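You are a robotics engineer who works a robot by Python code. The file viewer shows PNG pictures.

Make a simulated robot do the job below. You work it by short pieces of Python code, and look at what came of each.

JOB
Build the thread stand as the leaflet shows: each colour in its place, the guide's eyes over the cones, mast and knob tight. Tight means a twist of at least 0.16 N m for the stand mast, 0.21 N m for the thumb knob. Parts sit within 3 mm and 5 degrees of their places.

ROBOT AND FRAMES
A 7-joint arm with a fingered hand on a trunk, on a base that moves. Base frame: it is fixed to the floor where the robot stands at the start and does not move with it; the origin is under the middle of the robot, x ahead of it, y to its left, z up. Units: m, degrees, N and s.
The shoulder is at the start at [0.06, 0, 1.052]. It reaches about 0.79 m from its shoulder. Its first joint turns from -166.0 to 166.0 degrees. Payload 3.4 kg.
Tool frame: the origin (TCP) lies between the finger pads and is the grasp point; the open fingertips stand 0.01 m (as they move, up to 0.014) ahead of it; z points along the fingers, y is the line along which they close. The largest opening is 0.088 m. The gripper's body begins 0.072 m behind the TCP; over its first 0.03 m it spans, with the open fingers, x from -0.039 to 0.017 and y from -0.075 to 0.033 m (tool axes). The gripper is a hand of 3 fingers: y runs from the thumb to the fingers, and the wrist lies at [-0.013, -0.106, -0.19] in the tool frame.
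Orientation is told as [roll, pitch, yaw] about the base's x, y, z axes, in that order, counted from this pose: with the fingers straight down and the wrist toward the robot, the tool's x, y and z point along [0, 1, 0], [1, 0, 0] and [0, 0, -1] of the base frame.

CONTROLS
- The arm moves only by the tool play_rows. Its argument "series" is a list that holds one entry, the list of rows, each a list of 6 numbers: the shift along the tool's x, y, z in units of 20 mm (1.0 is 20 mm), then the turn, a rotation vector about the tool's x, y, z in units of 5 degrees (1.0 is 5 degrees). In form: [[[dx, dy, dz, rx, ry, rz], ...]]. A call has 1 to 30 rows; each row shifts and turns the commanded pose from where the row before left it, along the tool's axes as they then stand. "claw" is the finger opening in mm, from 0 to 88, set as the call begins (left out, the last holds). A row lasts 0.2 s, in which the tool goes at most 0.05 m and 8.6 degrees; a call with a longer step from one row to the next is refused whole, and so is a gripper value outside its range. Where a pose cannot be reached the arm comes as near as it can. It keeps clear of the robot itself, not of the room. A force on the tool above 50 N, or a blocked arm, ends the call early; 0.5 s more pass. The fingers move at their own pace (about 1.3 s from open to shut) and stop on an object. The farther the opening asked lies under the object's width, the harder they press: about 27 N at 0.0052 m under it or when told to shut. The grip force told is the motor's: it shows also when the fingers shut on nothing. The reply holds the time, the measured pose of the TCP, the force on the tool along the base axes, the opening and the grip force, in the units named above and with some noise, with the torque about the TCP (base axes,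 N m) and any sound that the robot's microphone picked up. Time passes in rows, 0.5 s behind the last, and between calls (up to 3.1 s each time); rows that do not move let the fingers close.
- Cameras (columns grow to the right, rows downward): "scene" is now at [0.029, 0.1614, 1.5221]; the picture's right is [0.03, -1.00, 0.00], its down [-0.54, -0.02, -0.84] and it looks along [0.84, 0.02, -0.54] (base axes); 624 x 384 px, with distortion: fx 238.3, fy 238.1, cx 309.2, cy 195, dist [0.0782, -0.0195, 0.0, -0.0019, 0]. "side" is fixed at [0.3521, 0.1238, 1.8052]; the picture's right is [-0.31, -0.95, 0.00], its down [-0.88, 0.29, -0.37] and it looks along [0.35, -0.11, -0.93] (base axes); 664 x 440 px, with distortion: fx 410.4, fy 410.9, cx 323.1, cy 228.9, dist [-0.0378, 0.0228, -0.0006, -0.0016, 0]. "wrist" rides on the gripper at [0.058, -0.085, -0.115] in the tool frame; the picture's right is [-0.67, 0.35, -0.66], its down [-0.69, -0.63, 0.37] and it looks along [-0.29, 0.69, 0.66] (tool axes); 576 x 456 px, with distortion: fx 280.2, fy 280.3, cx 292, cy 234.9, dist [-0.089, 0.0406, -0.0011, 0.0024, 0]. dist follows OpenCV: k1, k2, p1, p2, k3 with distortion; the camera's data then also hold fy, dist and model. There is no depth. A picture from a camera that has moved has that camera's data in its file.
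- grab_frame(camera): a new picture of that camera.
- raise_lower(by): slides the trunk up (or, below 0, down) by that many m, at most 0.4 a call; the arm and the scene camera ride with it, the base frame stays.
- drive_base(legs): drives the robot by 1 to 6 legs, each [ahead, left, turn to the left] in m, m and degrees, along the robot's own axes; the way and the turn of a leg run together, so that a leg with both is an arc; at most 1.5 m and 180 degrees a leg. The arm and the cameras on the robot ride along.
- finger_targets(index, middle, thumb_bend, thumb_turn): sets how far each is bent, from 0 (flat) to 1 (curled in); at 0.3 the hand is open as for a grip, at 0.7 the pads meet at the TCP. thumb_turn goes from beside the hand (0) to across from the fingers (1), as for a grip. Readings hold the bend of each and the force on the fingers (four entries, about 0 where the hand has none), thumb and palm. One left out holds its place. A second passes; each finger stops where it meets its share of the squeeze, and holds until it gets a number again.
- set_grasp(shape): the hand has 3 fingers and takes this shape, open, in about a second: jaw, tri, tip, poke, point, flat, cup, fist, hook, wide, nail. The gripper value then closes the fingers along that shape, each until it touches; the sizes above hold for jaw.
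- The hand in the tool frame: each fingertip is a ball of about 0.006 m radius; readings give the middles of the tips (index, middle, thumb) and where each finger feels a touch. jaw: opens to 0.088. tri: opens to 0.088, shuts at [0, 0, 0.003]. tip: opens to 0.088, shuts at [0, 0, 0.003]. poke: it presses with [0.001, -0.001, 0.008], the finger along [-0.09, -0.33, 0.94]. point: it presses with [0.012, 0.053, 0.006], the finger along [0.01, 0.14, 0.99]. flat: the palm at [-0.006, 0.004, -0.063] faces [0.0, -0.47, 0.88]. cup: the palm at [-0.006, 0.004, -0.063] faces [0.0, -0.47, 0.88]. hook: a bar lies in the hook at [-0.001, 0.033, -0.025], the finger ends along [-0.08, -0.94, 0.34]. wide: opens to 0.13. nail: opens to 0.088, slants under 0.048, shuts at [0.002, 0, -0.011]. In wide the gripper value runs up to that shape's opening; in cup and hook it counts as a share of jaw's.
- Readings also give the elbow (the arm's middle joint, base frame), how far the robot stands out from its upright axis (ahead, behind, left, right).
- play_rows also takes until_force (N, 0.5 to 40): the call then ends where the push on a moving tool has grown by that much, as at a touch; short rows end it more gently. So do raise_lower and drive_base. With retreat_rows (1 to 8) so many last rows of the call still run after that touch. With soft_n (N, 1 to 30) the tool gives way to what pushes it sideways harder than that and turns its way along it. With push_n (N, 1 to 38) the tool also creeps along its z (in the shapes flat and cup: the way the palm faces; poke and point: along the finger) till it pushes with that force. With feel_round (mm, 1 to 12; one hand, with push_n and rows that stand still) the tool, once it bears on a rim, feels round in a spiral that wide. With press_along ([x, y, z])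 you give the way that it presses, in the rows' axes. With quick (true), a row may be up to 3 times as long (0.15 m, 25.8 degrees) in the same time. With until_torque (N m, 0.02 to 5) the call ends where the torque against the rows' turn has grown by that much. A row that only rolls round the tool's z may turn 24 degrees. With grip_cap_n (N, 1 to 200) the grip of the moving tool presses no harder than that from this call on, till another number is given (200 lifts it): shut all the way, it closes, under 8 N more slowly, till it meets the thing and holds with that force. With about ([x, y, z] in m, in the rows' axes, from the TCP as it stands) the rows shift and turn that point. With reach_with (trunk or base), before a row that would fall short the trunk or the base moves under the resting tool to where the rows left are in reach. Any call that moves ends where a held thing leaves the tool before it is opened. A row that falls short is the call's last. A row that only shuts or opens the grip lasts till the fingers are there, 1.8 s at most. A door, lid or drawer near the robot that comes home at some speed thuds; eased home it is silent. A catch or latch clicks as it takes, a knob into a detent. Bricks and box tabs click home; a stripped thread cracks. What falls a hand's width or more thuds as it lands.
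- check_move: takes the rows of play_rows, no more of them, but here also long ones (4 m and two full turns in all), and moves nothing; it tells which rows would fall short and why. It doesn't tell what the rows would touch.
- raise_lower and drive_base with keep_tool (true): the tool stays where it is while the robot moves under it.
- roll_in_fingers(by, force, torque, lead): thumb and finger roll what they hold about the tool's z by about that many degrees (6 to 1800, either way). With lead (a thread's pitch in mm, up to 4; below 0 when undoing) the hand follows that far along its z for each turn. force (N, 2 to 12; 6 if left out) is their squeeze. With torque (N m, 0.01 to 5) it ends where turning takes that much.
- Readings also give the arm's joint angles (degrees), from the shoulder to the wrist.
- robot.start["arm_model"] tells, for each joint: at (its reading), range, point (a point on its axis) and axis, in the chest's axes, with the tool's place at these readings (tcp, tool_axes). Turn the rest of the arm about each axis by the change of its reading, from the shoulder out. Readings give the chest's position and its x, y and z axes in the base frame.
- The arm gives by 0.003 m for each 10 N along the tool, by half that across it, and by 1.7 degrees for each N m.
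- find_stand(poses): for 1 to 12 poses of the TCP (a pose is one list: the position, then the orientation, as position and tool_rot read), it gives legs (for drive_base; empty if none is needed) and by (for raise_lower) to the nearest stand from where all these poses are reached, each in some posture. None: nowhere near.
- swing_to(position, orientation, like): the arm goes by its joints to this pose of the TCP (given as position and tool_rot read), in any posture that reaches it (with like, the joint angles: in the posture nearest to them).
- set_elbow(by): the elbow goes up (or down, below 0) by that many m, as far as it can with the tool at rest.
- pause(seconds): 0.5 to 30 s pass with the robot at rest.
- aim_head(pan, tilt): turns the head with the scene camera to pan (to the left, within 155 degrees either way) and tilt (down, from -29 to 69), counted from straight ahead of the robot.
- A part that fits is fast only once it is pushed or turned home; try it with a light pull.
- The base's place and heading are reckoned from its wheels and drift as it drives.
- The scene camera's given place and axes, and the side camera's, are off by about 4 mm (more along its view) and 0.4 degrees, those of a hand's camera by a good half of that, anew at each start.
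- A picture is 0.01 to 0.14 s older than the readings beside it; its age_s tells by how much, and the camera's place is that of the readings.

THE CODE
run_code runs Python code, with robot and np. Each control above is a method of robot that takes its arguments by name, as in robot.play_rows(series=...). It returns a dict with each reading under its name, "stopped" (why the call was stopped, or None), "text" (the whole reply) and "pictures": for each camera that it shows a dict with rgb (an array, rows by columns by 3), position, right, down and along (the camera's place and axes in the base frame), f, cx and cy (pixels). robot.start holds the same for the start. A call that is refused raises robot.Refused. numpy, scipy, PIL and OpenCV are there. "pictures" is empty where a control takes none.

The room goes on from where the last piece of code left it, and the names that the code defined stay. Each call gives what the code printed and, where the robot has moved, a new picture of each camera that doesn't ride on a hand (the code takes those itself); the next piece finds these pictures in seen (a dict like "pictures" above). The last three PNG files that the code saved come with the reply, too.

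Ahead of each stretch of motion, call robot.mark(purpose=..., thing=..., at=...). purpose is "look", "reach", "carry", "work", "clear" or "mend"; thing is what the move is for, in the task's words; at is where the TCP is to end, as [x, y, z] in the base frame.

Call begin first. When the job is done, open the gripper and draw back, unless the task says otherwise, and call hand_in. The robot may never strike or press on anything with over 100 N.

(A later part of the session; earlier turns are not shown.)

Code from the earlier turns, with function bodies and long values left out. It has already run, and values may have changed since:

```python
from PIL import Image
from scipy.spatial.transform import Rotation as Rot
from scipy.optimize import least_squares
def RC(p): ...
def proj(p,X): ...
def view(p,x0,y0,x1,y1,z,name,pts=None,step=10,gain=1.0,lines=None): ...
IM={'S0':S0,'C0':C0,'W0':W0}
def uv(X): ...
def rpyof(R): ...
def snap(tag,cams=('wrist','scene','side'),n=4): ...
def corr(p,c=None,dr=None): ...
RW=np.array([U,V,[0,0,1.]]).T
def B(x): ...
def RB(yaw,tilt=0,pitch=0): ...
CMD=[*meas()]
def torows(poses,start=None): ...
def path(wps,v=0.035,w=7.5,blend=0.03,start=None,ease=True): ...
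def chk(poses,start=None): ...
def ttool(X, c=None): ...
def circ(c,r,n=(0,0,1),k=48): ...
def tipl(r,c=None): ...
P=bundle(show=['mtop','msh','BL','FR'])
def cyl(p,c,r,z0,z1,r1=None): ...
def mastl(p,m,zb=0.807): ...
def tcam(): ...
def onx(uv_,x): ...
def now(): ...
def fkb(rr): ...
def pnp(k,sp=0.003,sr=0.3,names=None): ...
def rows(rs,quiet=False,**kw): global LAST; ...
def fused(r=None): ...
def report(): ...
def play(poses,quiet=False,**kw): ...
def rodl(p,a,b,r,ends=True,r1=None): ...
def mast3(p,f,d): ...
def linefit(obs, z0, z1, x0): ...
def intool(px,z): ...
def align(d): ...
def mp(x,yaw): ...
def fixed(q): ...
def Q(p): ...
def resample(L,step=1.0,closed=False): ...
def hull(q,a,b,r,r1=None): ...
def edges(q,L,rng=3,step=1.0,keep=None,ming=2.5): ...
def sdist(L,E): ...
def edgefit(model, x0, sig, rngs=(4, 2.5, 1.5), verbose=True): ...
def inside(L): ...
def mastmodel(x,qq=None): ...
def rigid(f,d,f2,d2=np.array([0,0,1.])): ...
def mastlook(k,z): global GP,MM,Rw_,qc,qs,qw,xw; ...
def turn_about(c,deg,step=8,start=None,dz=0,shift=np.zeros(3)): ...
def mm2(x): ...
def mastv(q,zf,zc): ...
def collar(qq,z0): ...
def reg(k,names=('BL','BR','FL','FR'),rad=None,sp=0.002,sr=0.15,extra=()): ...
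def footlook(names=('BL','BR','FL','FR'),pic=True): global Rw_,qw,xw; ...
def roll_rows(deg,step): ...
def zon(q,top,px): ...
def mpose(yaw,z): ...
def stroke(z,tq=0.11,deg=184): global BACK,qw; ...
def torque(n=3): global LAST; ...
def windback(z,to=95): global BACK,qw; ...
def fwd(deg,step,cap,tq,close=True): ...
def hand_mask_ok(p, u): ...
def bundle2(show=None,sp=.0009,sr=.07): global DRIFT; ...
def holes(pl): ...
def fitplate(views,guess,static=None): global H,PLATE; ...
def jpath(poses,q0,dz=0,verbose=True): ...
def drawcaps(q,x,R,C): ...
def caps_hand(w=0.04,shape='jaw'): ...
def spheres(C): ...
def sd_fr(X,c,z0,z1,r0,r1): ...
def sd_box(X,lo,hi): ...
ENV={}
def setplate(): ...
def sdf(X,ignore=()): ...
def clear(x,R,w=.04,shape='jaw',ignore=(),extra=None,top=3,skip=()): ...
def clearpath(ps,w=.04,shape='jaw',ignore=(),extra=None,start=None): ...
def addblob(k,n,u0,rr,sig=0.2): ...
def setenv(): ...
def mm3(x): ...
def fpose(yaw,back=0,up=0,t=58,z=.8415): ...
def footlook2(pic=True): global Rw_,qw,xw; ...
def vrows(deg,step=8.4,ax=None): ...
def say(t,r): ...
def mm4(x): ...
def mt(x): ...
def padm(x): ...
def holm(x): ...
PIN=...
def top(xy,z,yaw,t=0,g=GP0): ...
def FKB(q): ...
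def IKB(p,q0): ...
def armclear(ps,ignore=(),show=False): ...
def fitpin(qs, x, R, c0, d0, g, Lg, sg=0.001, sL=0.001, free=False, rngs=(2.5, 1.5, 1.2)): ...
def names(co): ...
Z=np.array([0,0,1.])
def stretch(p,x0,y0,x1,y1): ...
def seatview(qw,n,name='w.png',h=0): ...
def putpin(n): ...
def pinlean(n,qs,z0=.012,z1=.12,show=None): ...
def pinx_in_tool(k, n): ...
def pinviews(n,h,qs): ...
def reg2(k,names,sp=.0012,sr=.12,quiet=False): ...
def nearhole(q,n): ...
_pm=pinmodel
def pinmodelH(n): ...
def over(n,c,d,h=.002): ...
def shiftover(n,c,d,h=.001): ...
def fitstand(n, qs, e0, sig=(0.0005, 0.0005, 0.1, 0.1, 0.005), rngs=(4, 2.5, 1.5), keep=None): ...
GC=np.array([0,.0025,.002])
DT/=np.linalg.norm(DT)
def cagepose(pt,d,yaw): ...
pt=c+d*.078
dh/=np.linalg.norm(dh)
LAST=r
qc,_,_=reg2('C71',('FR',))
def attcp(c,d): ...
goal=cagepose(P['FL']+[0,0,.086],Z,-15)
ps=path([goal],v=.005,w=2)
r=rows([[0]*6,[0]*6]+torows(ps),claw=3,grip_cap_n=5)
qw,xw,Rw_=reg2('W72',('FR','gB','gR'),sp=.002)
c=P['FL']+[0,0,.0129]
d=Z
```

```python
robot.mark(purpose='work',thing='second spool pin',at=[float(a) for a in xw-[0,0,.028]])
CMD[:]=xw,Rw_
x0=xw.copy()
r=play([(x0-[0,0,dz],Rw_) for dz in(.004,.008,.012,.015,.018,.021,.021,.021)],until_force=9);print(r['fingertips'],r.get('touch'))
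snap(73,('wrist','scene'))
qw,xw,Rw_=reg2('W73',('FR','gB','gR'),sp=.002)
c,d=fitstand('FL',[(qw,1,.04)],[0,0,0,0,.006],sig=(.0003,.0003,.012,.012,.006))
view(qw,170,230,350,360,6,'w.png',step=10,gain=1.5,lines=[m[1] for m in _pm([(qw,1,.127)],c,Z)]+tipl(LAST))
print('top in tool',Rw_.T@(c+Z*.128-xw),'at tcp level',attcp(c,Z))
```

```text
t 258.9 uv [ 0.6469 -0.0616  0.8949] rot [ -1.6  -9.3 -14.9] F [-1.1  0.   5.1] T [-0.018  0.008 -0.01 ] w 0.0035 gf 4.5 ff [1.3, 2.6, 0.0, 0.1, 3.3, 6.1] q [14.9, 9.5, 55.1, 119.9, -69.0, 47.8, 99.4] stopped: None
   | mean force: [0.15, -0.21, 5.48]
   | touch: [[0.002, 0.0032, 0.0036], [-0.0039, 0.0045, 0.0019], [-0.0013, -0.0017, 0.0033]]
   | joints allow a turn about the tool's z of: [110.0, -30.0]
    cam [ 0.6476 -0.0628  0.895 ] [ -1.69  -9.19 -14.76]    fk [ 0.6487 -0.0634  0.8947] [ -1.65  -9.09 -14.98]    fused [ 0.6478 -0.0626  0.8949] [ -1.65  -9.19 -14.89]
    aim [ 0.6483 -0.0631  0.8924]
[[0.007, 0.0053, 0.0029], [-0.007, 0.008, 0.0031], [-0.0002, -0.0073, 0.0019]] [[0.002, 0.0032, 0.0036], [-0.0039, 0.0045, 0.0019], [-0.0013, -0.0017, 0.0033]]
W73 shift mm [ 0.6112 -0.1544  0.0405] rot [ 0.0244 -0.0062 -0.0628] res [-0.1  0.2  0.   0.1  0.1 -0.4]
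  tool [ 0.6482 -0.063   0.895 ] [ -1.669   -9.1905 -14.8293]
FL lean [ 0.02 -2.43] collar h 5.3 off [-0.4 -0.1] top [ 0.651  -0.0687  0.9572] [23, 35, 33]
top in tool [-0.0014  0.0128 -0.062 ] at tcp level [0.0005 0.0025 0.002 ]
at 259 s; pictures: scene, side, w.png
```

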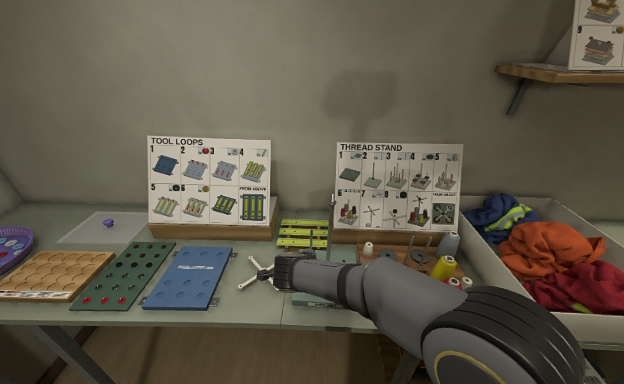

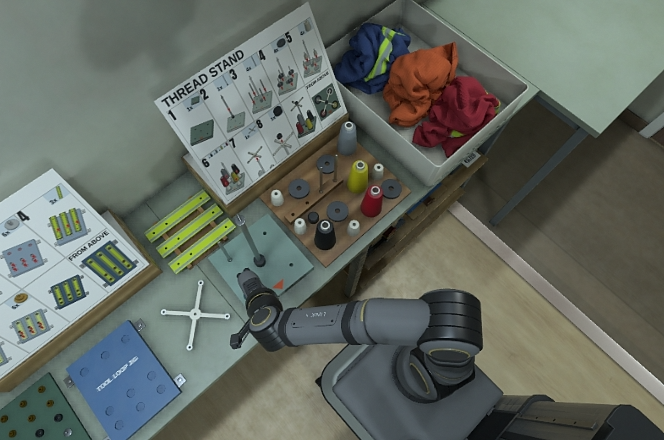

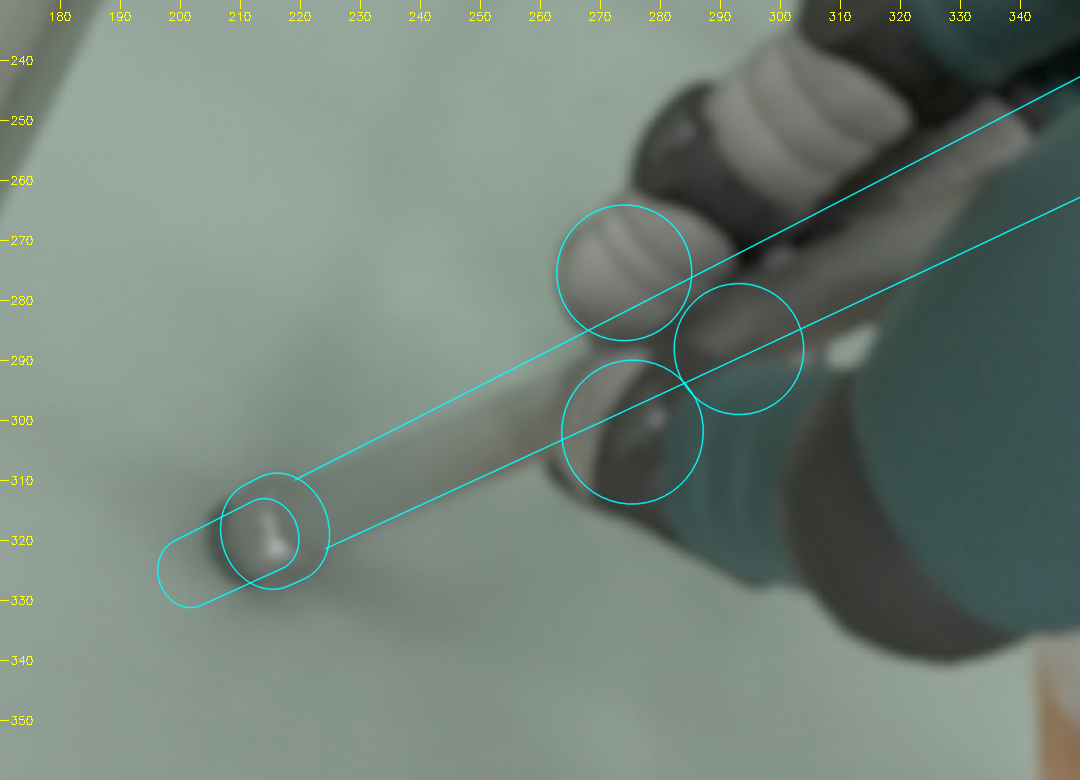

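```python
def pinaxis(n,k=None,qw_=None):
    # lean from the touch points (cage centre) and the wrist picture's cross-view offset
    T_=np.array([t for t in LAST['touch'] if t is not None])[:,:2]
    f=lambda c:np.r_[np.linalg.norm(T_-c,axis=1)-.0038,(c-[0,.0025])*.15]
    cc=least_squares(f,[0,.0025],x_scale=.001).x;G=xw+Rw_@np.r_[cc,.002]
    d=G-P[n];d/=np.linalg.norm(d);print('cage centre',cc.round(4),'lean',np.degrees(uv(d)[:2]).round(2));return d
dt_=pinaxis('FL')
dd=B([-.004,-.027,1]);dd/=np.linalg.norm(dd)
goal=rigid(P['FL'],dd,P['FL'])(xw,Rw_)
CMD[:]=xw,Rw_
x0,R0_=goal
r=play([(x0,R0_)]+[(x0-[0,0,dz],R0_) for dz in(.002,.004,.006,.008,.010,.012,.013,.013,.013)],until_force=14);print(r['fingertips'],r.get('touch'))
snap(74,('wrist','scene'))
qw,xw,Rw_=reg2('W74',('FR','gB','gR'),sp=.002)
pinaxis('FL');seatview(qw,'FL')
view(qw,170,230,350,360,6,'w2.png',step=10,gain=1.5,lines=[m[1] for m in _pm([(qw,1,.127)],P['FL'],Z)]+tipl(LAST))
```

```text
cage centre [-0.0014  0.0019] lean [-1.18 -1.68]
t 261.1 uv [ 0.6494 -0.0596  0.8887] rot [ -3.1  -9.7 -14.6] F [-0.5 -0.2  3.5] T [-0.003  0.067 -0.01 ] w 0.0042 gf 5.2 ff [1.0, 2.4, 0.0, 0.1, 3.3, 6.0] q [12.6, 12.0, 54.3, 119.1, -71.9, 50.4, 100.9] stopped: stopped in row 9: the force on the tool changed by as much as was asked; the commanded pose now lies on the row's line, as far along as the tool got
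   | touch: [[0.0024, 0.0029, 0.0026], [-0.0052, 0.004, 0.0017], [-0.0013, -0.0016, 0.0027]]
   | joints allow a turn about the tool's z of: [110.0, -30.0]
   | heard: snap
   | stopped in row 9: the force on the tool changed by as much as was asked; the commanded pose now lies on the row's line, as far along as the tool got
    cam [ 0.6493 -0.061   0.8888] [ -3.15  -9.72 -14.53]    fk [ 0.6504 -0.0601  0.8897] [ -3.02  -9.69 -14.56]    fused [ 0.6497 -0.0602  0.8891] [ -3.09  -9.7  -14.57]
    aim [ 0.6484 -0.0611  0.882 ]
[[0.0065, 0.0042, 0.0036], [-0.007, 0.008, 0.0031], [-0.0002, -0.0073, 0.0019]] [[0.0024, 0.0029, 0.0026], [-0.0052, 0.004, 0.0017], [-0.0013, -0.0016, 0.0027]]
W74 shift mm [0.4338 0.8441 0.0913] rot [ 0.0195 -0.0077 -0.0033] res [-0.   0.1 -0.1 -0.1  0.1 -0.1]
  tool [ 0.6498 -0.0601  0.8889] [ -3.1264  -9.7213 -14.539 ]
cage centre [-0.0015  0.0023] lean [0.49 0.58]
at 261 s; pictures: scene, side, w.png, w2.png
```

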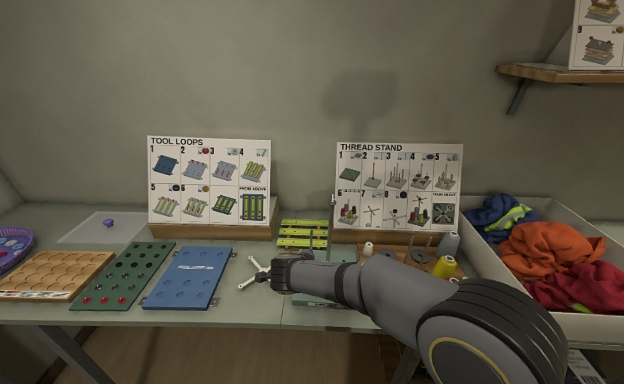

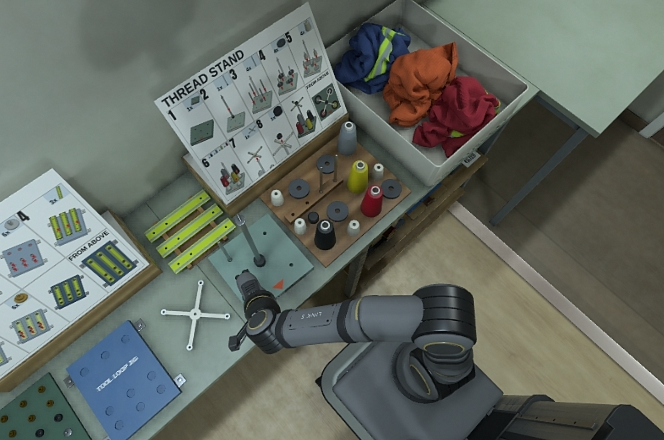

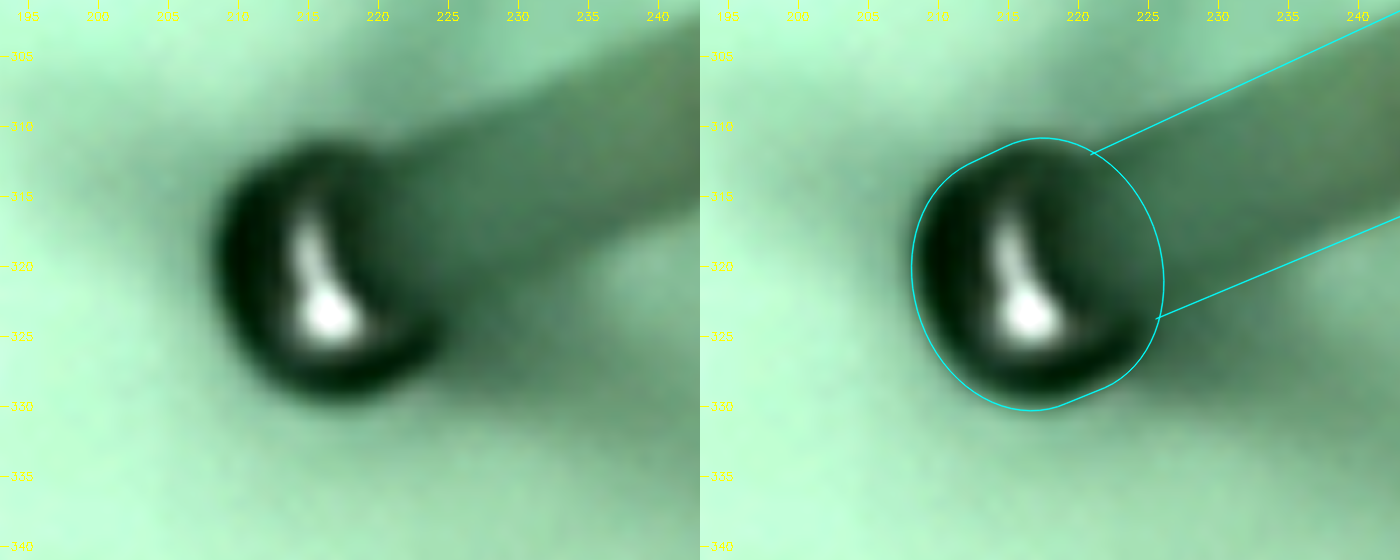

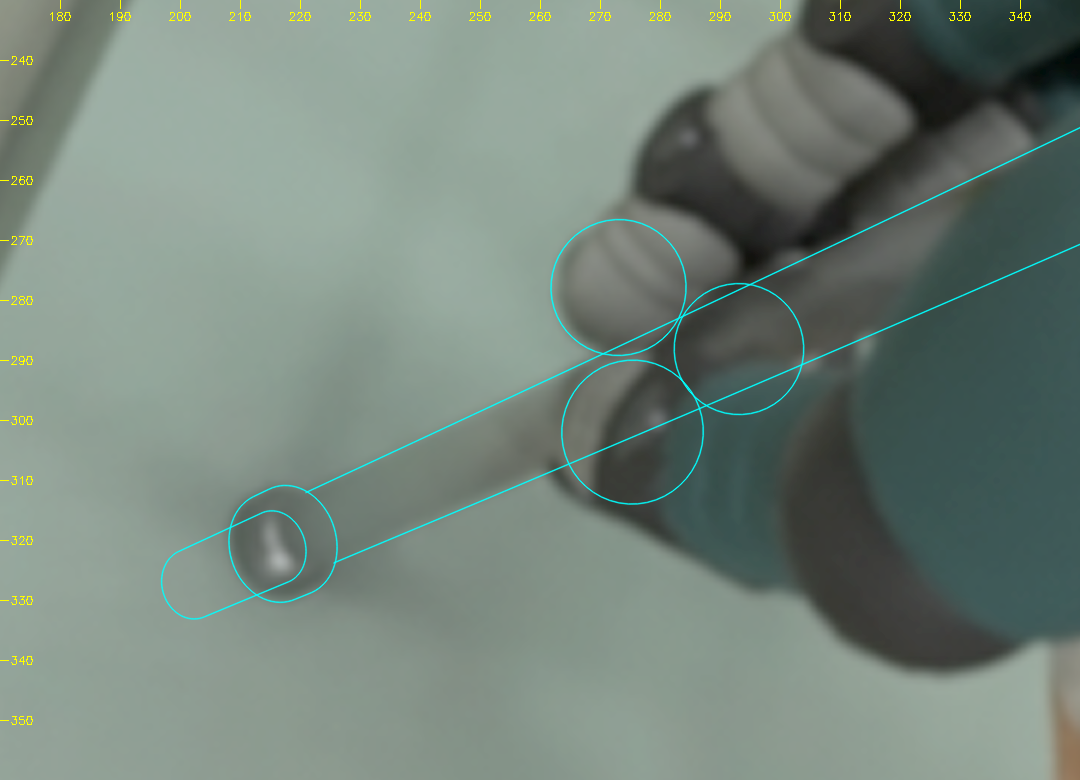

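```python
CMD[:]=xw,Rw_
x0=xw.copy()
r=play([(x0+[0,0,dz],Rw_) for dz in(.003,.006,.006,.006)]);print(r['fingertips'],r.get('touch'))
snap(75,('wrist',))
qw,xw,Rw_=reg2('W75',('FR','gB','gR'),sp=.002)
seatview(qw,'FL')
putpin('FL')
x0,R0_=xw,Rw_
def cg(xy,z,yaw): return cagepose(B([xy[0],xy[1],z]),Z,yaw)
hb=uv(P['FL'])
wps=[(x0+[0,0,.08],R0_),cg([.625,-.12],.985,-8),cg([.655,-.22],.985,2),cg(PIN['p3']+[-.01,.01],.985,10),cg(PIN['p3'],.96,10),cg(PIN['p3'],.894,10)]
ps=path(wps,v=.034,blend=.025)
print(len(ps));clearpath(ps,w=.03);armclear(ps);chk(ps)
```

```text
t 262.7 uv [ 0.6493 -0.0592  0.893 ] rot [ -3.1  -9.7 -14.6] F [0.2 0.2 0.2] T [0.017 0.014 0.   ] w 0.0042 gf 3.1 ff [1.3, 2.1, 0.0, 0.1, 1.9, 0.0] q [13.0, 11.0, 54.5, 119.0, -70.6, 50.1, 99.7] stopped: None
   | mean force: [-0.33, 0.56, 0.11]
   | touch: [[0.001, 0.0025, 0.0032], [-0.004, 0.0055, 0.0023], [-0.0011, -0.002, 0.0028]]
   | joints allow a turn about the tool's z of: [110.0, -30.0]
    cam [ 0.6495 -0.0597  0.8934] [ -3.11  -9.61 -14.64]    fk [ 0.6502 -0.0603  0.8939] [ -3.07  -9.66 -14.49]    fused [ 0.6497 -0.0597  0.8934] [ -3.09  -9.66 -14.58]
    aim [ 0.6498 -0.0601  0.8949]
[[0.0065, 0.0042, 0.0036], [-0.007, 0.008, 0.0031], [-0.0002, -0.0073, 0.0019]] [[0.001, 0.0025, 0.0032], [-0.004, 0.0055, 0.0023], [-0.0011, -0.002, 0.0028]]
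W75 shift mm [ 0.3504 -0.5359  0.0047] rot [-0.0231 -0.0057  0.0522] res [ 0.  -0.2 -0.  -0.1 -0.   0.3]
  tool [ 0.6499 -0.0602  0.8934] [ -3.1314  -9.6183 -14.5796]
17
clearance [(-0.8, 'p3', 'palm', 16), (6.5, 'pinFL', 'palm', 0), (24.4, 'p4', 'palm', 16), (25.1, 'mast', 'fing', 3), (52.8, 'collar', 'palm', 5)]
forearm [(101, 'red', 16), (124, 'yellow', 16), (126, 'p4', 16)] j6 25.0 50.0 end [ 24.  18.   1. 104.  55.  28. -77.] maxstep 39.0
17 every row is in reach
fingertips at the last pose, as now bent (base frame): [[0.828, -0.021, 0.892], [0.839, -0.03, 0.893], [0.823, -0.033, 0.892]]
at 263 s; pictures: scene, side, w.png
```

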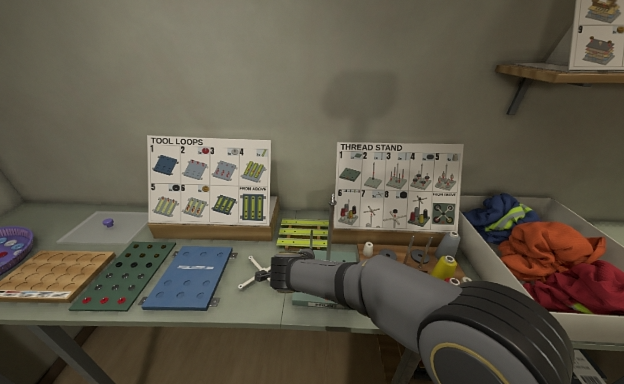

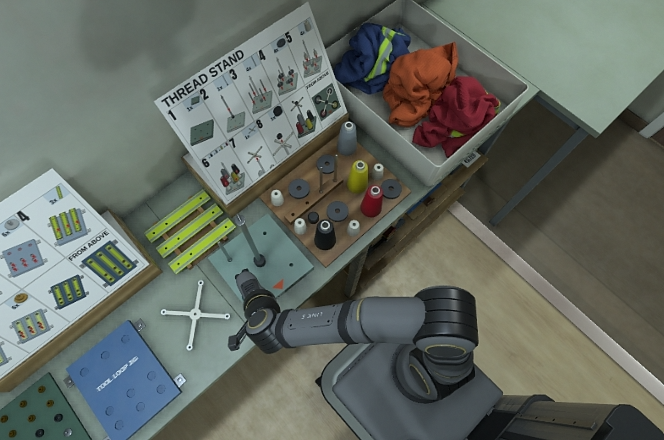

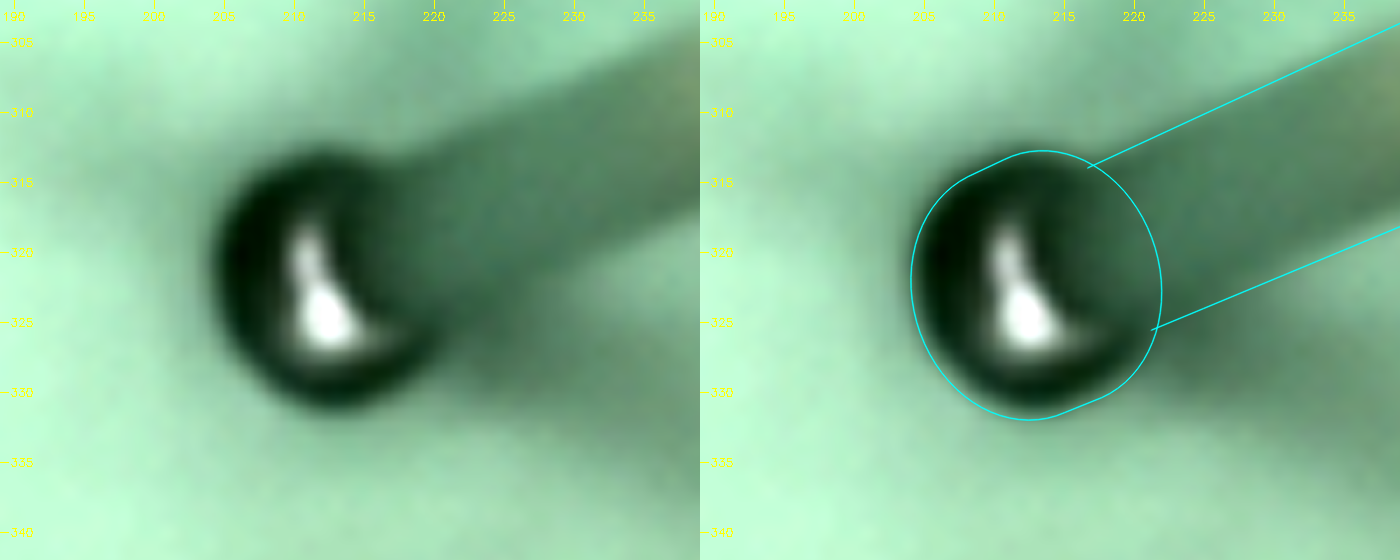

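```python
CMD[:]=xw,Rw_
wps=[(x0+[0,0,.08],R0_),cg([.625,-.12],.985,-8),cg([.655,-.22],.985,2),cg(PIN['p3']+[-.008,.008],.99,10),cg(PIN['p3'],.965,10),cg(PIN['p3'],.897,10)]
ps=path(wps,v=.032,blend=.025)
clearpath(ps,w=.03)
robot.mark(purpose='reach',thing='third spool pin',at=[float(a) for a in ps[-1][0]])
r=rows([[0]*6]+torows(ps),claw=28);print(r['fingertips'],uv(ps[-1][0]))
snap(76)
o=pinx_in_tool('W76','p3')
p=IM['W76'];q=corr(p)
view(p,150,200,370,380,5,'w.png',pts=proj(q,[P[n] for n in('hA','dA','dB')]),step=10,gain=1.5,lines=tipl(LAST)+rodl(p,B([*PIN['p3'],.826]),B([*PIN['p3'],.95]),.004))
qs_,_,_=reg2('S76',('BR','FR'));qc,_,_=reg2('C76',('BR','FR'))
e=pinlean('FL',[(qs_,1),(qc,1)],show='s.png');e=pinlean('BL',[(qs_,1),(qc,1)])
```

```text
clearance [(2.2, 'p3', 'palm', 17), (6.0, 'pinFL', 'palm', 0), (25.1, 'mast', 'fing', 4), (25.7, 'p4', 'palm', 17), (53.1, 'collar', 'palm', 5)]
t 268.8 uv [ 0.7428 -0.3661  0.8968] rot [-1.5 -9.  10. ] F [-0.1 -0.3  0. ] T [-0.013 -0.005 -0.01 ] w 0.0256 gf 0.1 ff [0.0, 0.1, 0.1, 0.0, 0.0, 0.0] q [5.6, 18.2, -21.4, 104.3, 63.4, 32.3, -81.6] stopped: None
   | joints allow a turn about the tool's z of: [20.0, -100.0]
    cam [ 0.7437 -0.3668  0.8971] [-1.55 -9.02  9.99]    fk [ 0.7435 -0.3681  0.8971] [-1.53 -8.99  9.77]    fused [ 0.7433 -0.367   0.897 ] [-1.53 -9.    9.92]
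[[0.0075, 0.0201, 0.0036], [-0.007, 0.0189, 0.0034], [0.0001, -0.021, 0.0032]] [ 0.7443 -0.3652  0.8986]
pin in tool [1.9 3.5 2.5] shift [ 0.45 -0.18] [84, 78]
S76 shift mm [-0.1737 -0.0165  0.166 ] rot [-0.0073  0.01    0.0118] res [-0.7 -0.4  0.7  0.4]
  tool [ 0.3976 -0.0469  1.654 ] [ 34.5618  24.5294 -64.7081]
C76 shift mm [-0.0238 -0.0596 -0.0313] rot [-0.0057  0.0085  0.0056] res [-0.3  0.1  0.2 -0.1]
  tool [ 0.3338 -0.0675  1.3264] [ 47.5216  -8.6859 -18.6556]
FL lean deg [-0.26  0.19] top off mm [-0.6  0.4]
BL lean deg [ 0.16 -1.23] top off mm [ 0.3 -2.8]
at 269 s; pictures: scene, side, w.png, s.png
```

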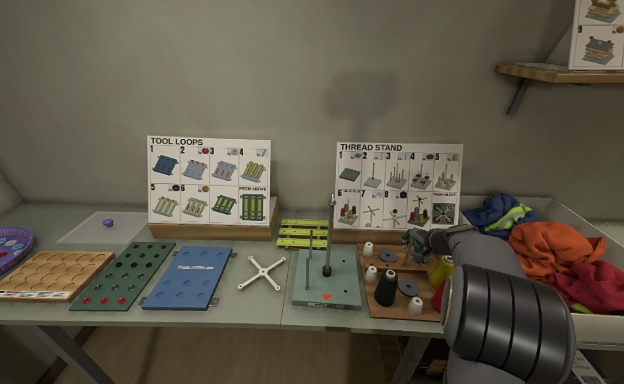

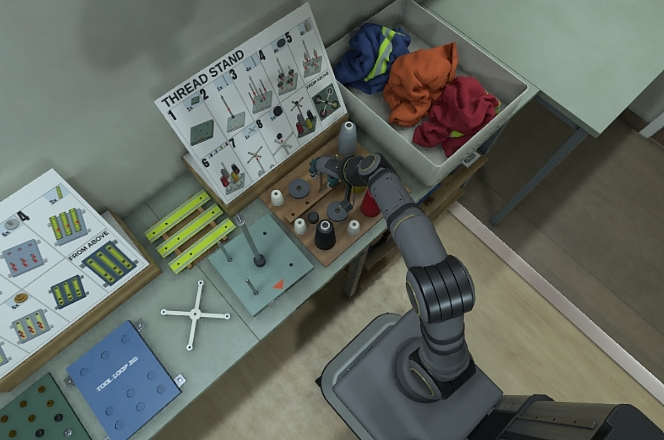

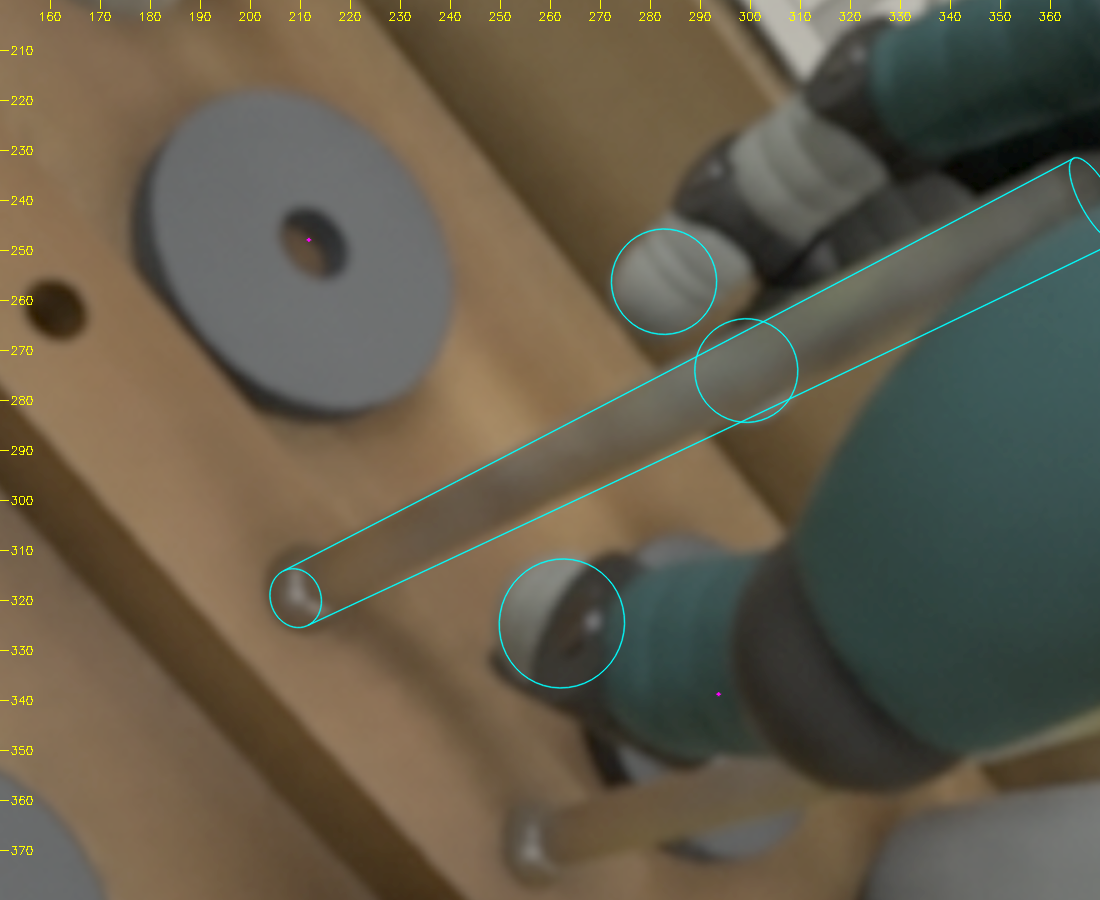

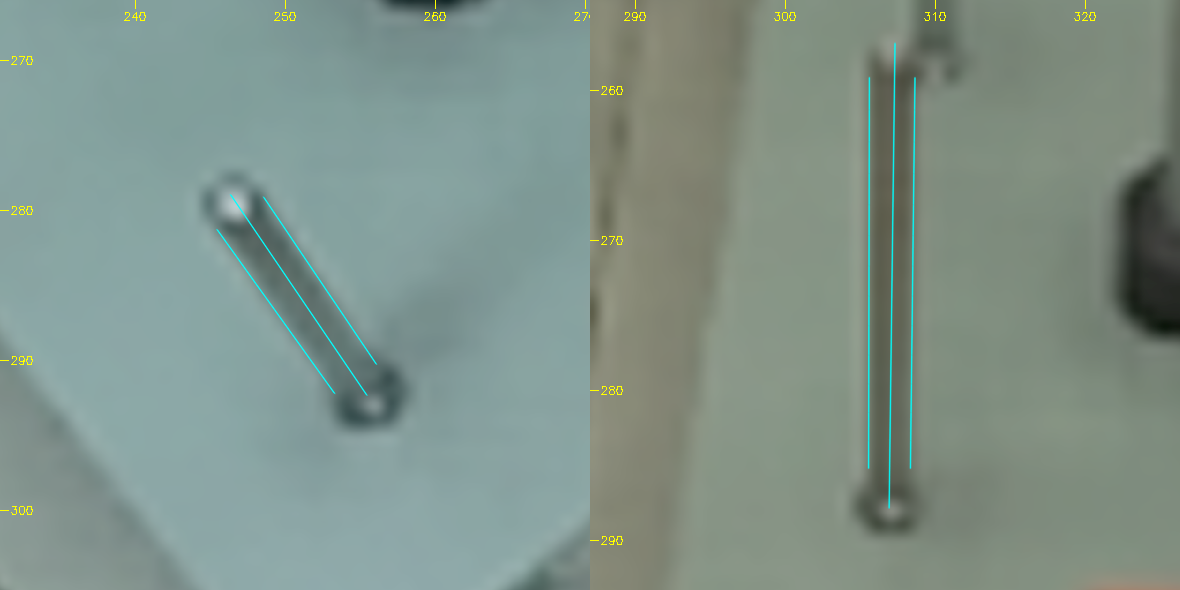

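```python
sh=CMD[1]@np.array([o[0]-.0003,o[1]-.002,0]);sh[2]=0
r=rows(torows([(CMD[0]+sh,CMD[1])])+[[0]*6]*6,claw=3,grip_cap_n=4);print(r['fingertips'],r.get('touch'))
snap(77,('wrist',))
p=IM['W77'];q=corr(p)
view(p,170,220,350,360,6,'w.png',step=10,gain=1.5,lines=tipl(LAST)+rodl(p,B([*PIN['p3'],.826]),B([*PIN['p3'],.95]),.004))
```

```text
t 270.7 uv [ 0.7444 -0.3643  0.898 ] rot [-1.5 -9.  10. ] F [-1.6  0.3 -0.3] T [-0.01   0.026 -0.02 ] w 0.0023 gf 2.7 ff [0.6, 1.4, 0.0, 0.1, 1.9, 0.1] q [5.2, 18.3, -21.3, 104.0, 63.0, 32.1, -80.9] stopped: None
   | mean force: [-0.08, -0.03, 0.18]
   | touch: [[0.0033, 0.0046, 0.0029], [-0.003, 0.0054, 0.0033], [-0.0006, -0.0015, 0.0027]]
   | joints allow a turn about the tool's z of: [20.0, -100.0]
    cam [ 0.7443 -0.3649  0.8978] [-1.59 -9.04  9.96]    fk [ 0.7456 -0.365   0.8979] [-1.55 -8.99  9.88]    fused [ 0.7448 -0.3648  0.8979] [-1.55 -9.01  9.94]
[[0.008, 0.0057, 0.0028], [-0.0068, 0.0077, 0.0034], [-0.0002, -0.0059, 0.0014]] [[0.0033, 0.0046, 0.0029], [-0.003, 0.0054, 0.0033], [-0.0006, -0.0015, 0.0027]]
at 271 s; pictures: scene, side, w.png
```

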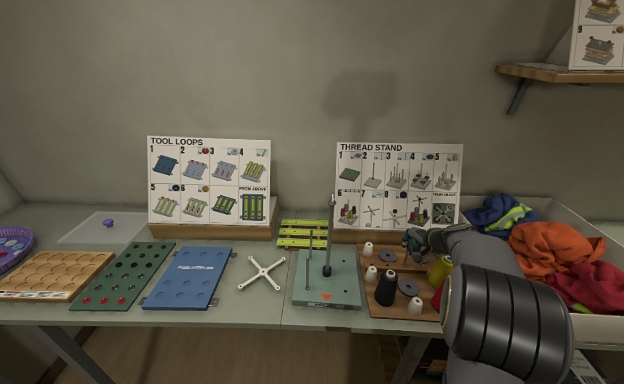

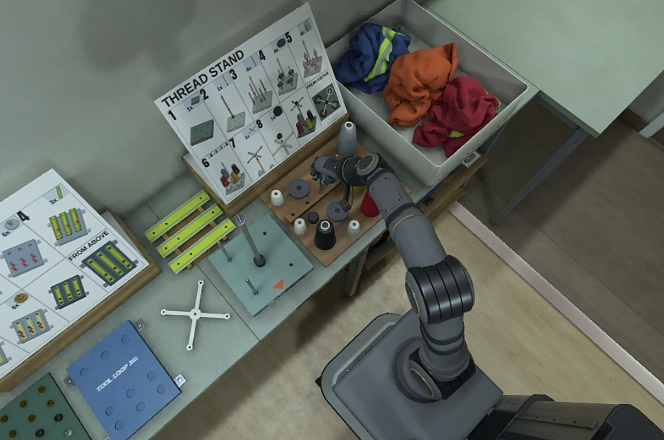

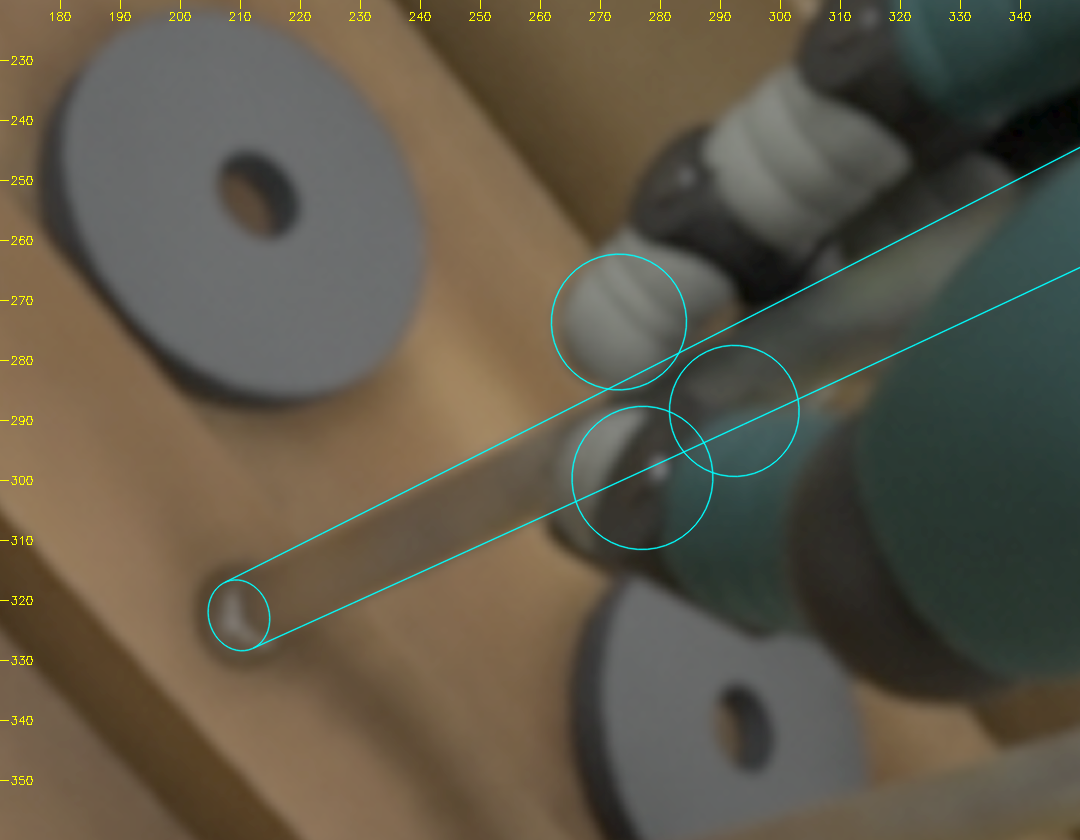

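```python
hb=uv(P['BR'])
robot.mark(purpose='carry',thing='third spool pin',at=[float(a) for a in cg(hb,.895,15)[0]])
x0,R0_=CMD
r=play([(x0+[0,0,.004],R0_),(x0+[0,0,.011],R0_)]);print(r['fingertips'],r.get('touch'))
snap(78,('wrist',))
a=view(IM['W77'],185,300,235,345,12,None,step=5,gain=1.5);b=view(IM['W78'],185,300,235,345,12,None,step=5,gain=1.5)
Image.fromarray(np.hstack([a,b])).save('w.png')
```

```text
t 271.7 uv [ 0.7461 -0.363   0.9088] rot [-1.5 -9.  10. ] F [-0.2 -0.9 -0.6] T [0.   0.   0.01] w 0.0025 gf 1.0 ff [1.0, 1.4, 0.0, 0.0, 1.5, 0.1] q [4.3, 17.4, -22.1, 103.0, 60.3, 33.0, -77.7] stopped: None
   | touch: [[0.0025, 0.0037, 0.0034], [-0.0035, 0.0059, 0.0026], [0.0011, -0.0007, 0.0032]]
   | joints allow a turn about the tool's z of: [20.0, -100.0]
    cam [ 0.7452 -0.3642  0.9097] [-1.58 -8.95 10.09]    fk [ 0.7467 -0.3638  0.9092] [-1.48 -9.02  9.88]    fused [ 0.746  -0.3637  0.9092] [-1.52 -8.99  9.99]
    aim [ 0.7448 -0.3648  0.9089]
[[0.0062, 0.0065, 0.0032], [-0.0068, 0.0077, 0.0034], [-0.0002, -0.0059, 0.0014]] [[0.0025, 0.0037, 0.0034], [-0.0035, 0.0059, 0.0026], [0.0011, -0.0007, 0.0032]]
at 272 s; pictures: scene, side, w.png
```

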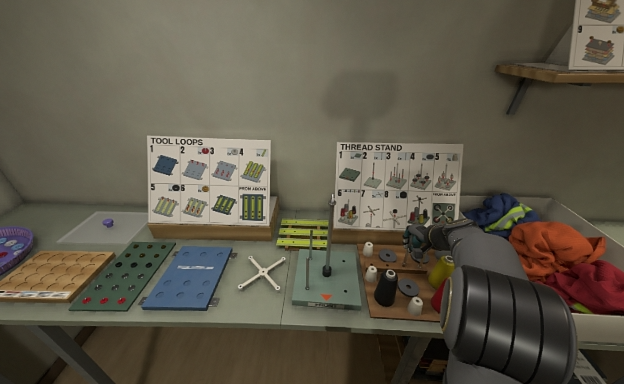

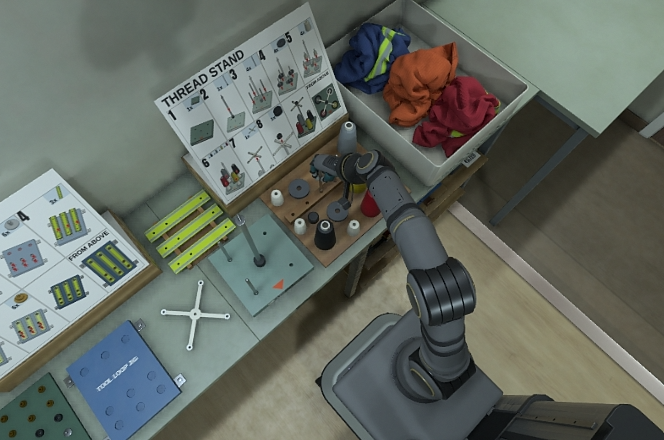

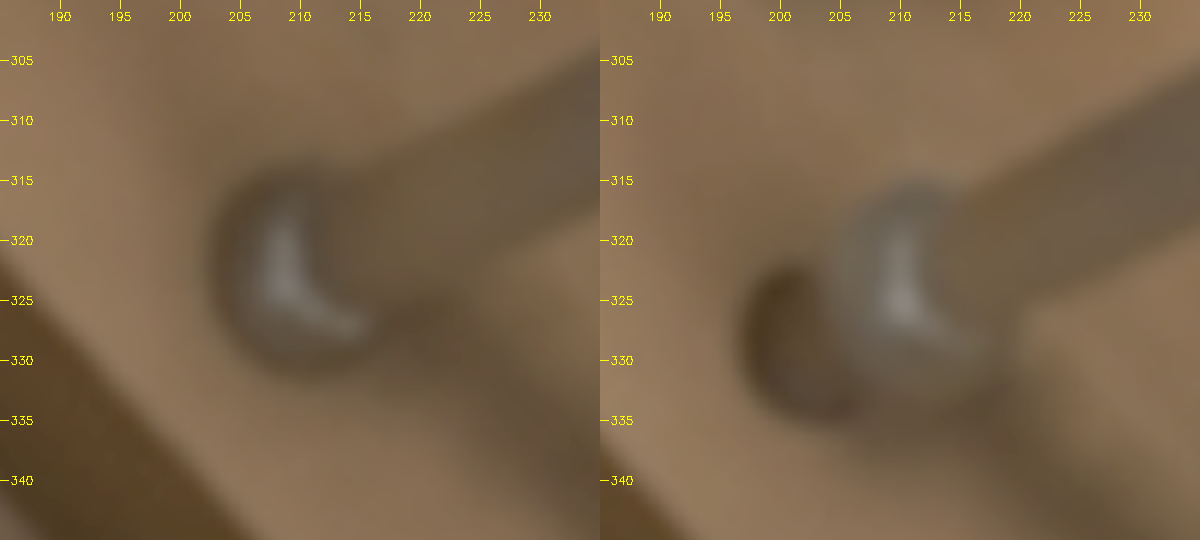

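```python
r=robot.pause(seconds=2);LAST=r;print(r['fingertips'],r.get('touch'),r['finger forces'],r['mean force'],r['gripper_force'])
snap(79,('wrist',))
a=view(IM['W78'],185,300,235,345,12,None,step=5,gain=1.5);b=view(IM['W79'],185,300,235,345,12,None,step=5,gain=1.5)
Image.fromarray(np.hstack([a,b])).save('w.png')
ENV.pop('p3',None)
pinx=[(GC-DT*.057,GC+DT*.088,.005,'pin')]
x0,R0_=CMD
wps=[(x0+[0,0,.035],R0_),cg([.75,-.30],.945,11),cg([.756,-.215],.94,14),cg(hb,.928,15),cg(hb,.918,15)]
ps=path(wps,v=.022,blend=.018)
print(len(ps));clearpath(ps,w=.004,extra=pinx,ignore=('tray','table'));armclear(ps)
```

```text
[[0.0083, 0.0075, 0.0042], [-0.007, 0.0095, 0.0031], [-0.0001, -0.0073, 0.0029]] [[0.003, 0.0048, 0.0032], [-0.0033, 0.0059, 0.0028], [0.0003, -0.0009, 0.0045]] [0.4, 0.9, 0.0, 0.1, 0.8, 0.0] [-0.18, 0.05, -0.59] 0.4
12
clearance [(-6.0, 'rack', 'pin', 0), (0.0, 'plate', 'pin', 11), (25.7, 'hB', 'pin', 6), (27.7, 'dA', 'pin', 0), (34.4, 'p4', 'tip', 0)]
forearm [(68, 'collar', 11), (72, 'mast', 11), (130, 'black', 11)] j6 17.0 32.0 end [ -2.  12.   0. 108.  26.  17. -35.] maxstep 15.0
at 274 s; pictures: scene, side, w.png
```

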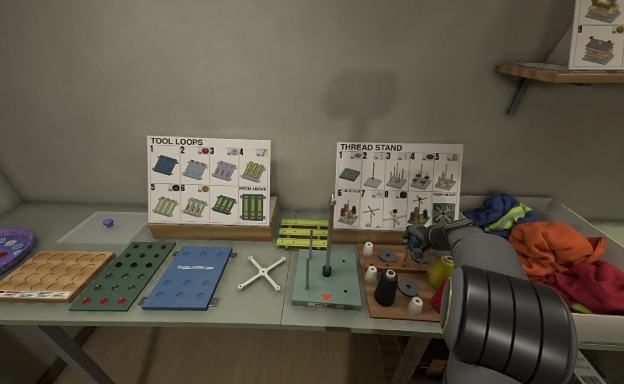

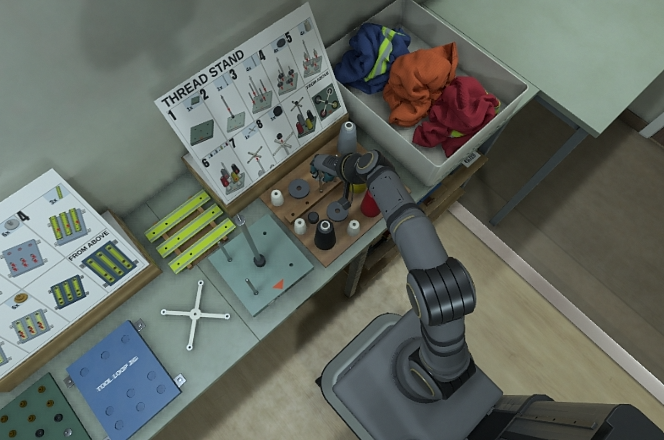

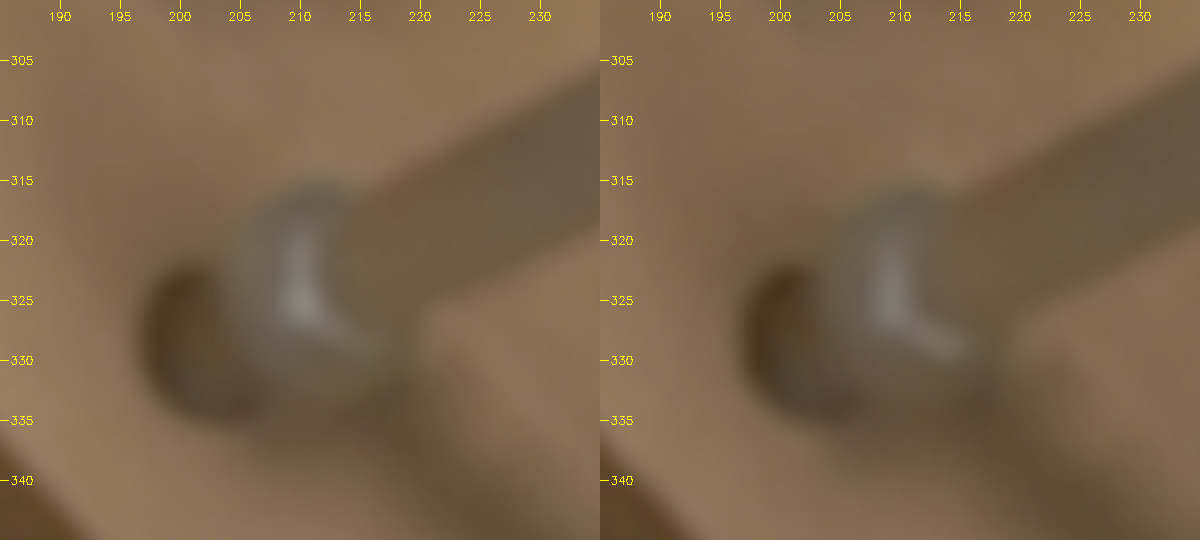

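```python
r=rows([[0]*6]*5,claw=0,grip_cap_n=3);print(r['fingertips'],r.get('touch'))
snap(80,('wrist',))
r=robot.pause(seconds=2);LAST=r;print(r['fingertips'],r.get('touch'),r['finger forces'],r['mean force'],r['gripper_force'],r['gripper_width'])
snap(81,('wrist',))
a=view(IM['W80'],190,250,330,345,5,None,step=10,gain=1.5);b=view(IM['W81'],190,250,330,345,5,None,step=10,gain=1.5)
Image.fromarray(np.hstack([a,b])).save('w.png')
```

```text
t 274.9 uv [ 0.7461 -0.3631  0.9086] rot [-1.5 -9.  10. ] F [-0.6 -0.7 -0.1] T [-0.014  0.017 -0.01 ] w 0.001 gf 2.9 ff [1.7, 2.1, 0.1, 0.0, 2.7, 0.0] q [4.3, 17.4, -22.1, 103.1, 60.3, 33.0, -77.7] stopped: None
   | mean force: [0.17, -0.1, -0.5]
   | touch: [[0.0037, 0.0044, 0.0029], [-0.003, 0.0044, 0.003], [0.0003, -0.0021, 0.0038]]
   | joints allow a turn about the tool's z of: [20.0, -100.0]
    cam [ 0.7452 -0.3642  0.9094] [-1.6  -8.94 10.08]    fk [ 0.7462 -0.3636  0.9086] [-1.43 -8.94  9.86]    fused [ 0.7458 -0.3637  0.9089] [-1.51 -8.96  9.98]
[[0.0067, 0.0063, 0.0023], [-0.0072, 0.0078, 0.0034], [-0.0001, -0.0073, 0.0029]] [[0.0037, 0.0044, 0.0029], [-0.003, 0.0044, 0.003], [0.0003, -0.0021, 0.0038]]
[[0.0078, 0.0066, 0.0044], [-0.0072, 0.0078, 0.0034], [0.0002, -0.0062, 0.0029]] [[0.0035, 0.0039, 0.0031], [-0.0029, 0.0049, 0.0027], [0.0001, -0.0007, 0.0028]] [1.1, 1.9, 0.0, 0.1, 2.5, 0.0] [0.11, 0.16, -0.53] 2.4 0.0004
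at 277 s; pictures: scene, side, w.png
```

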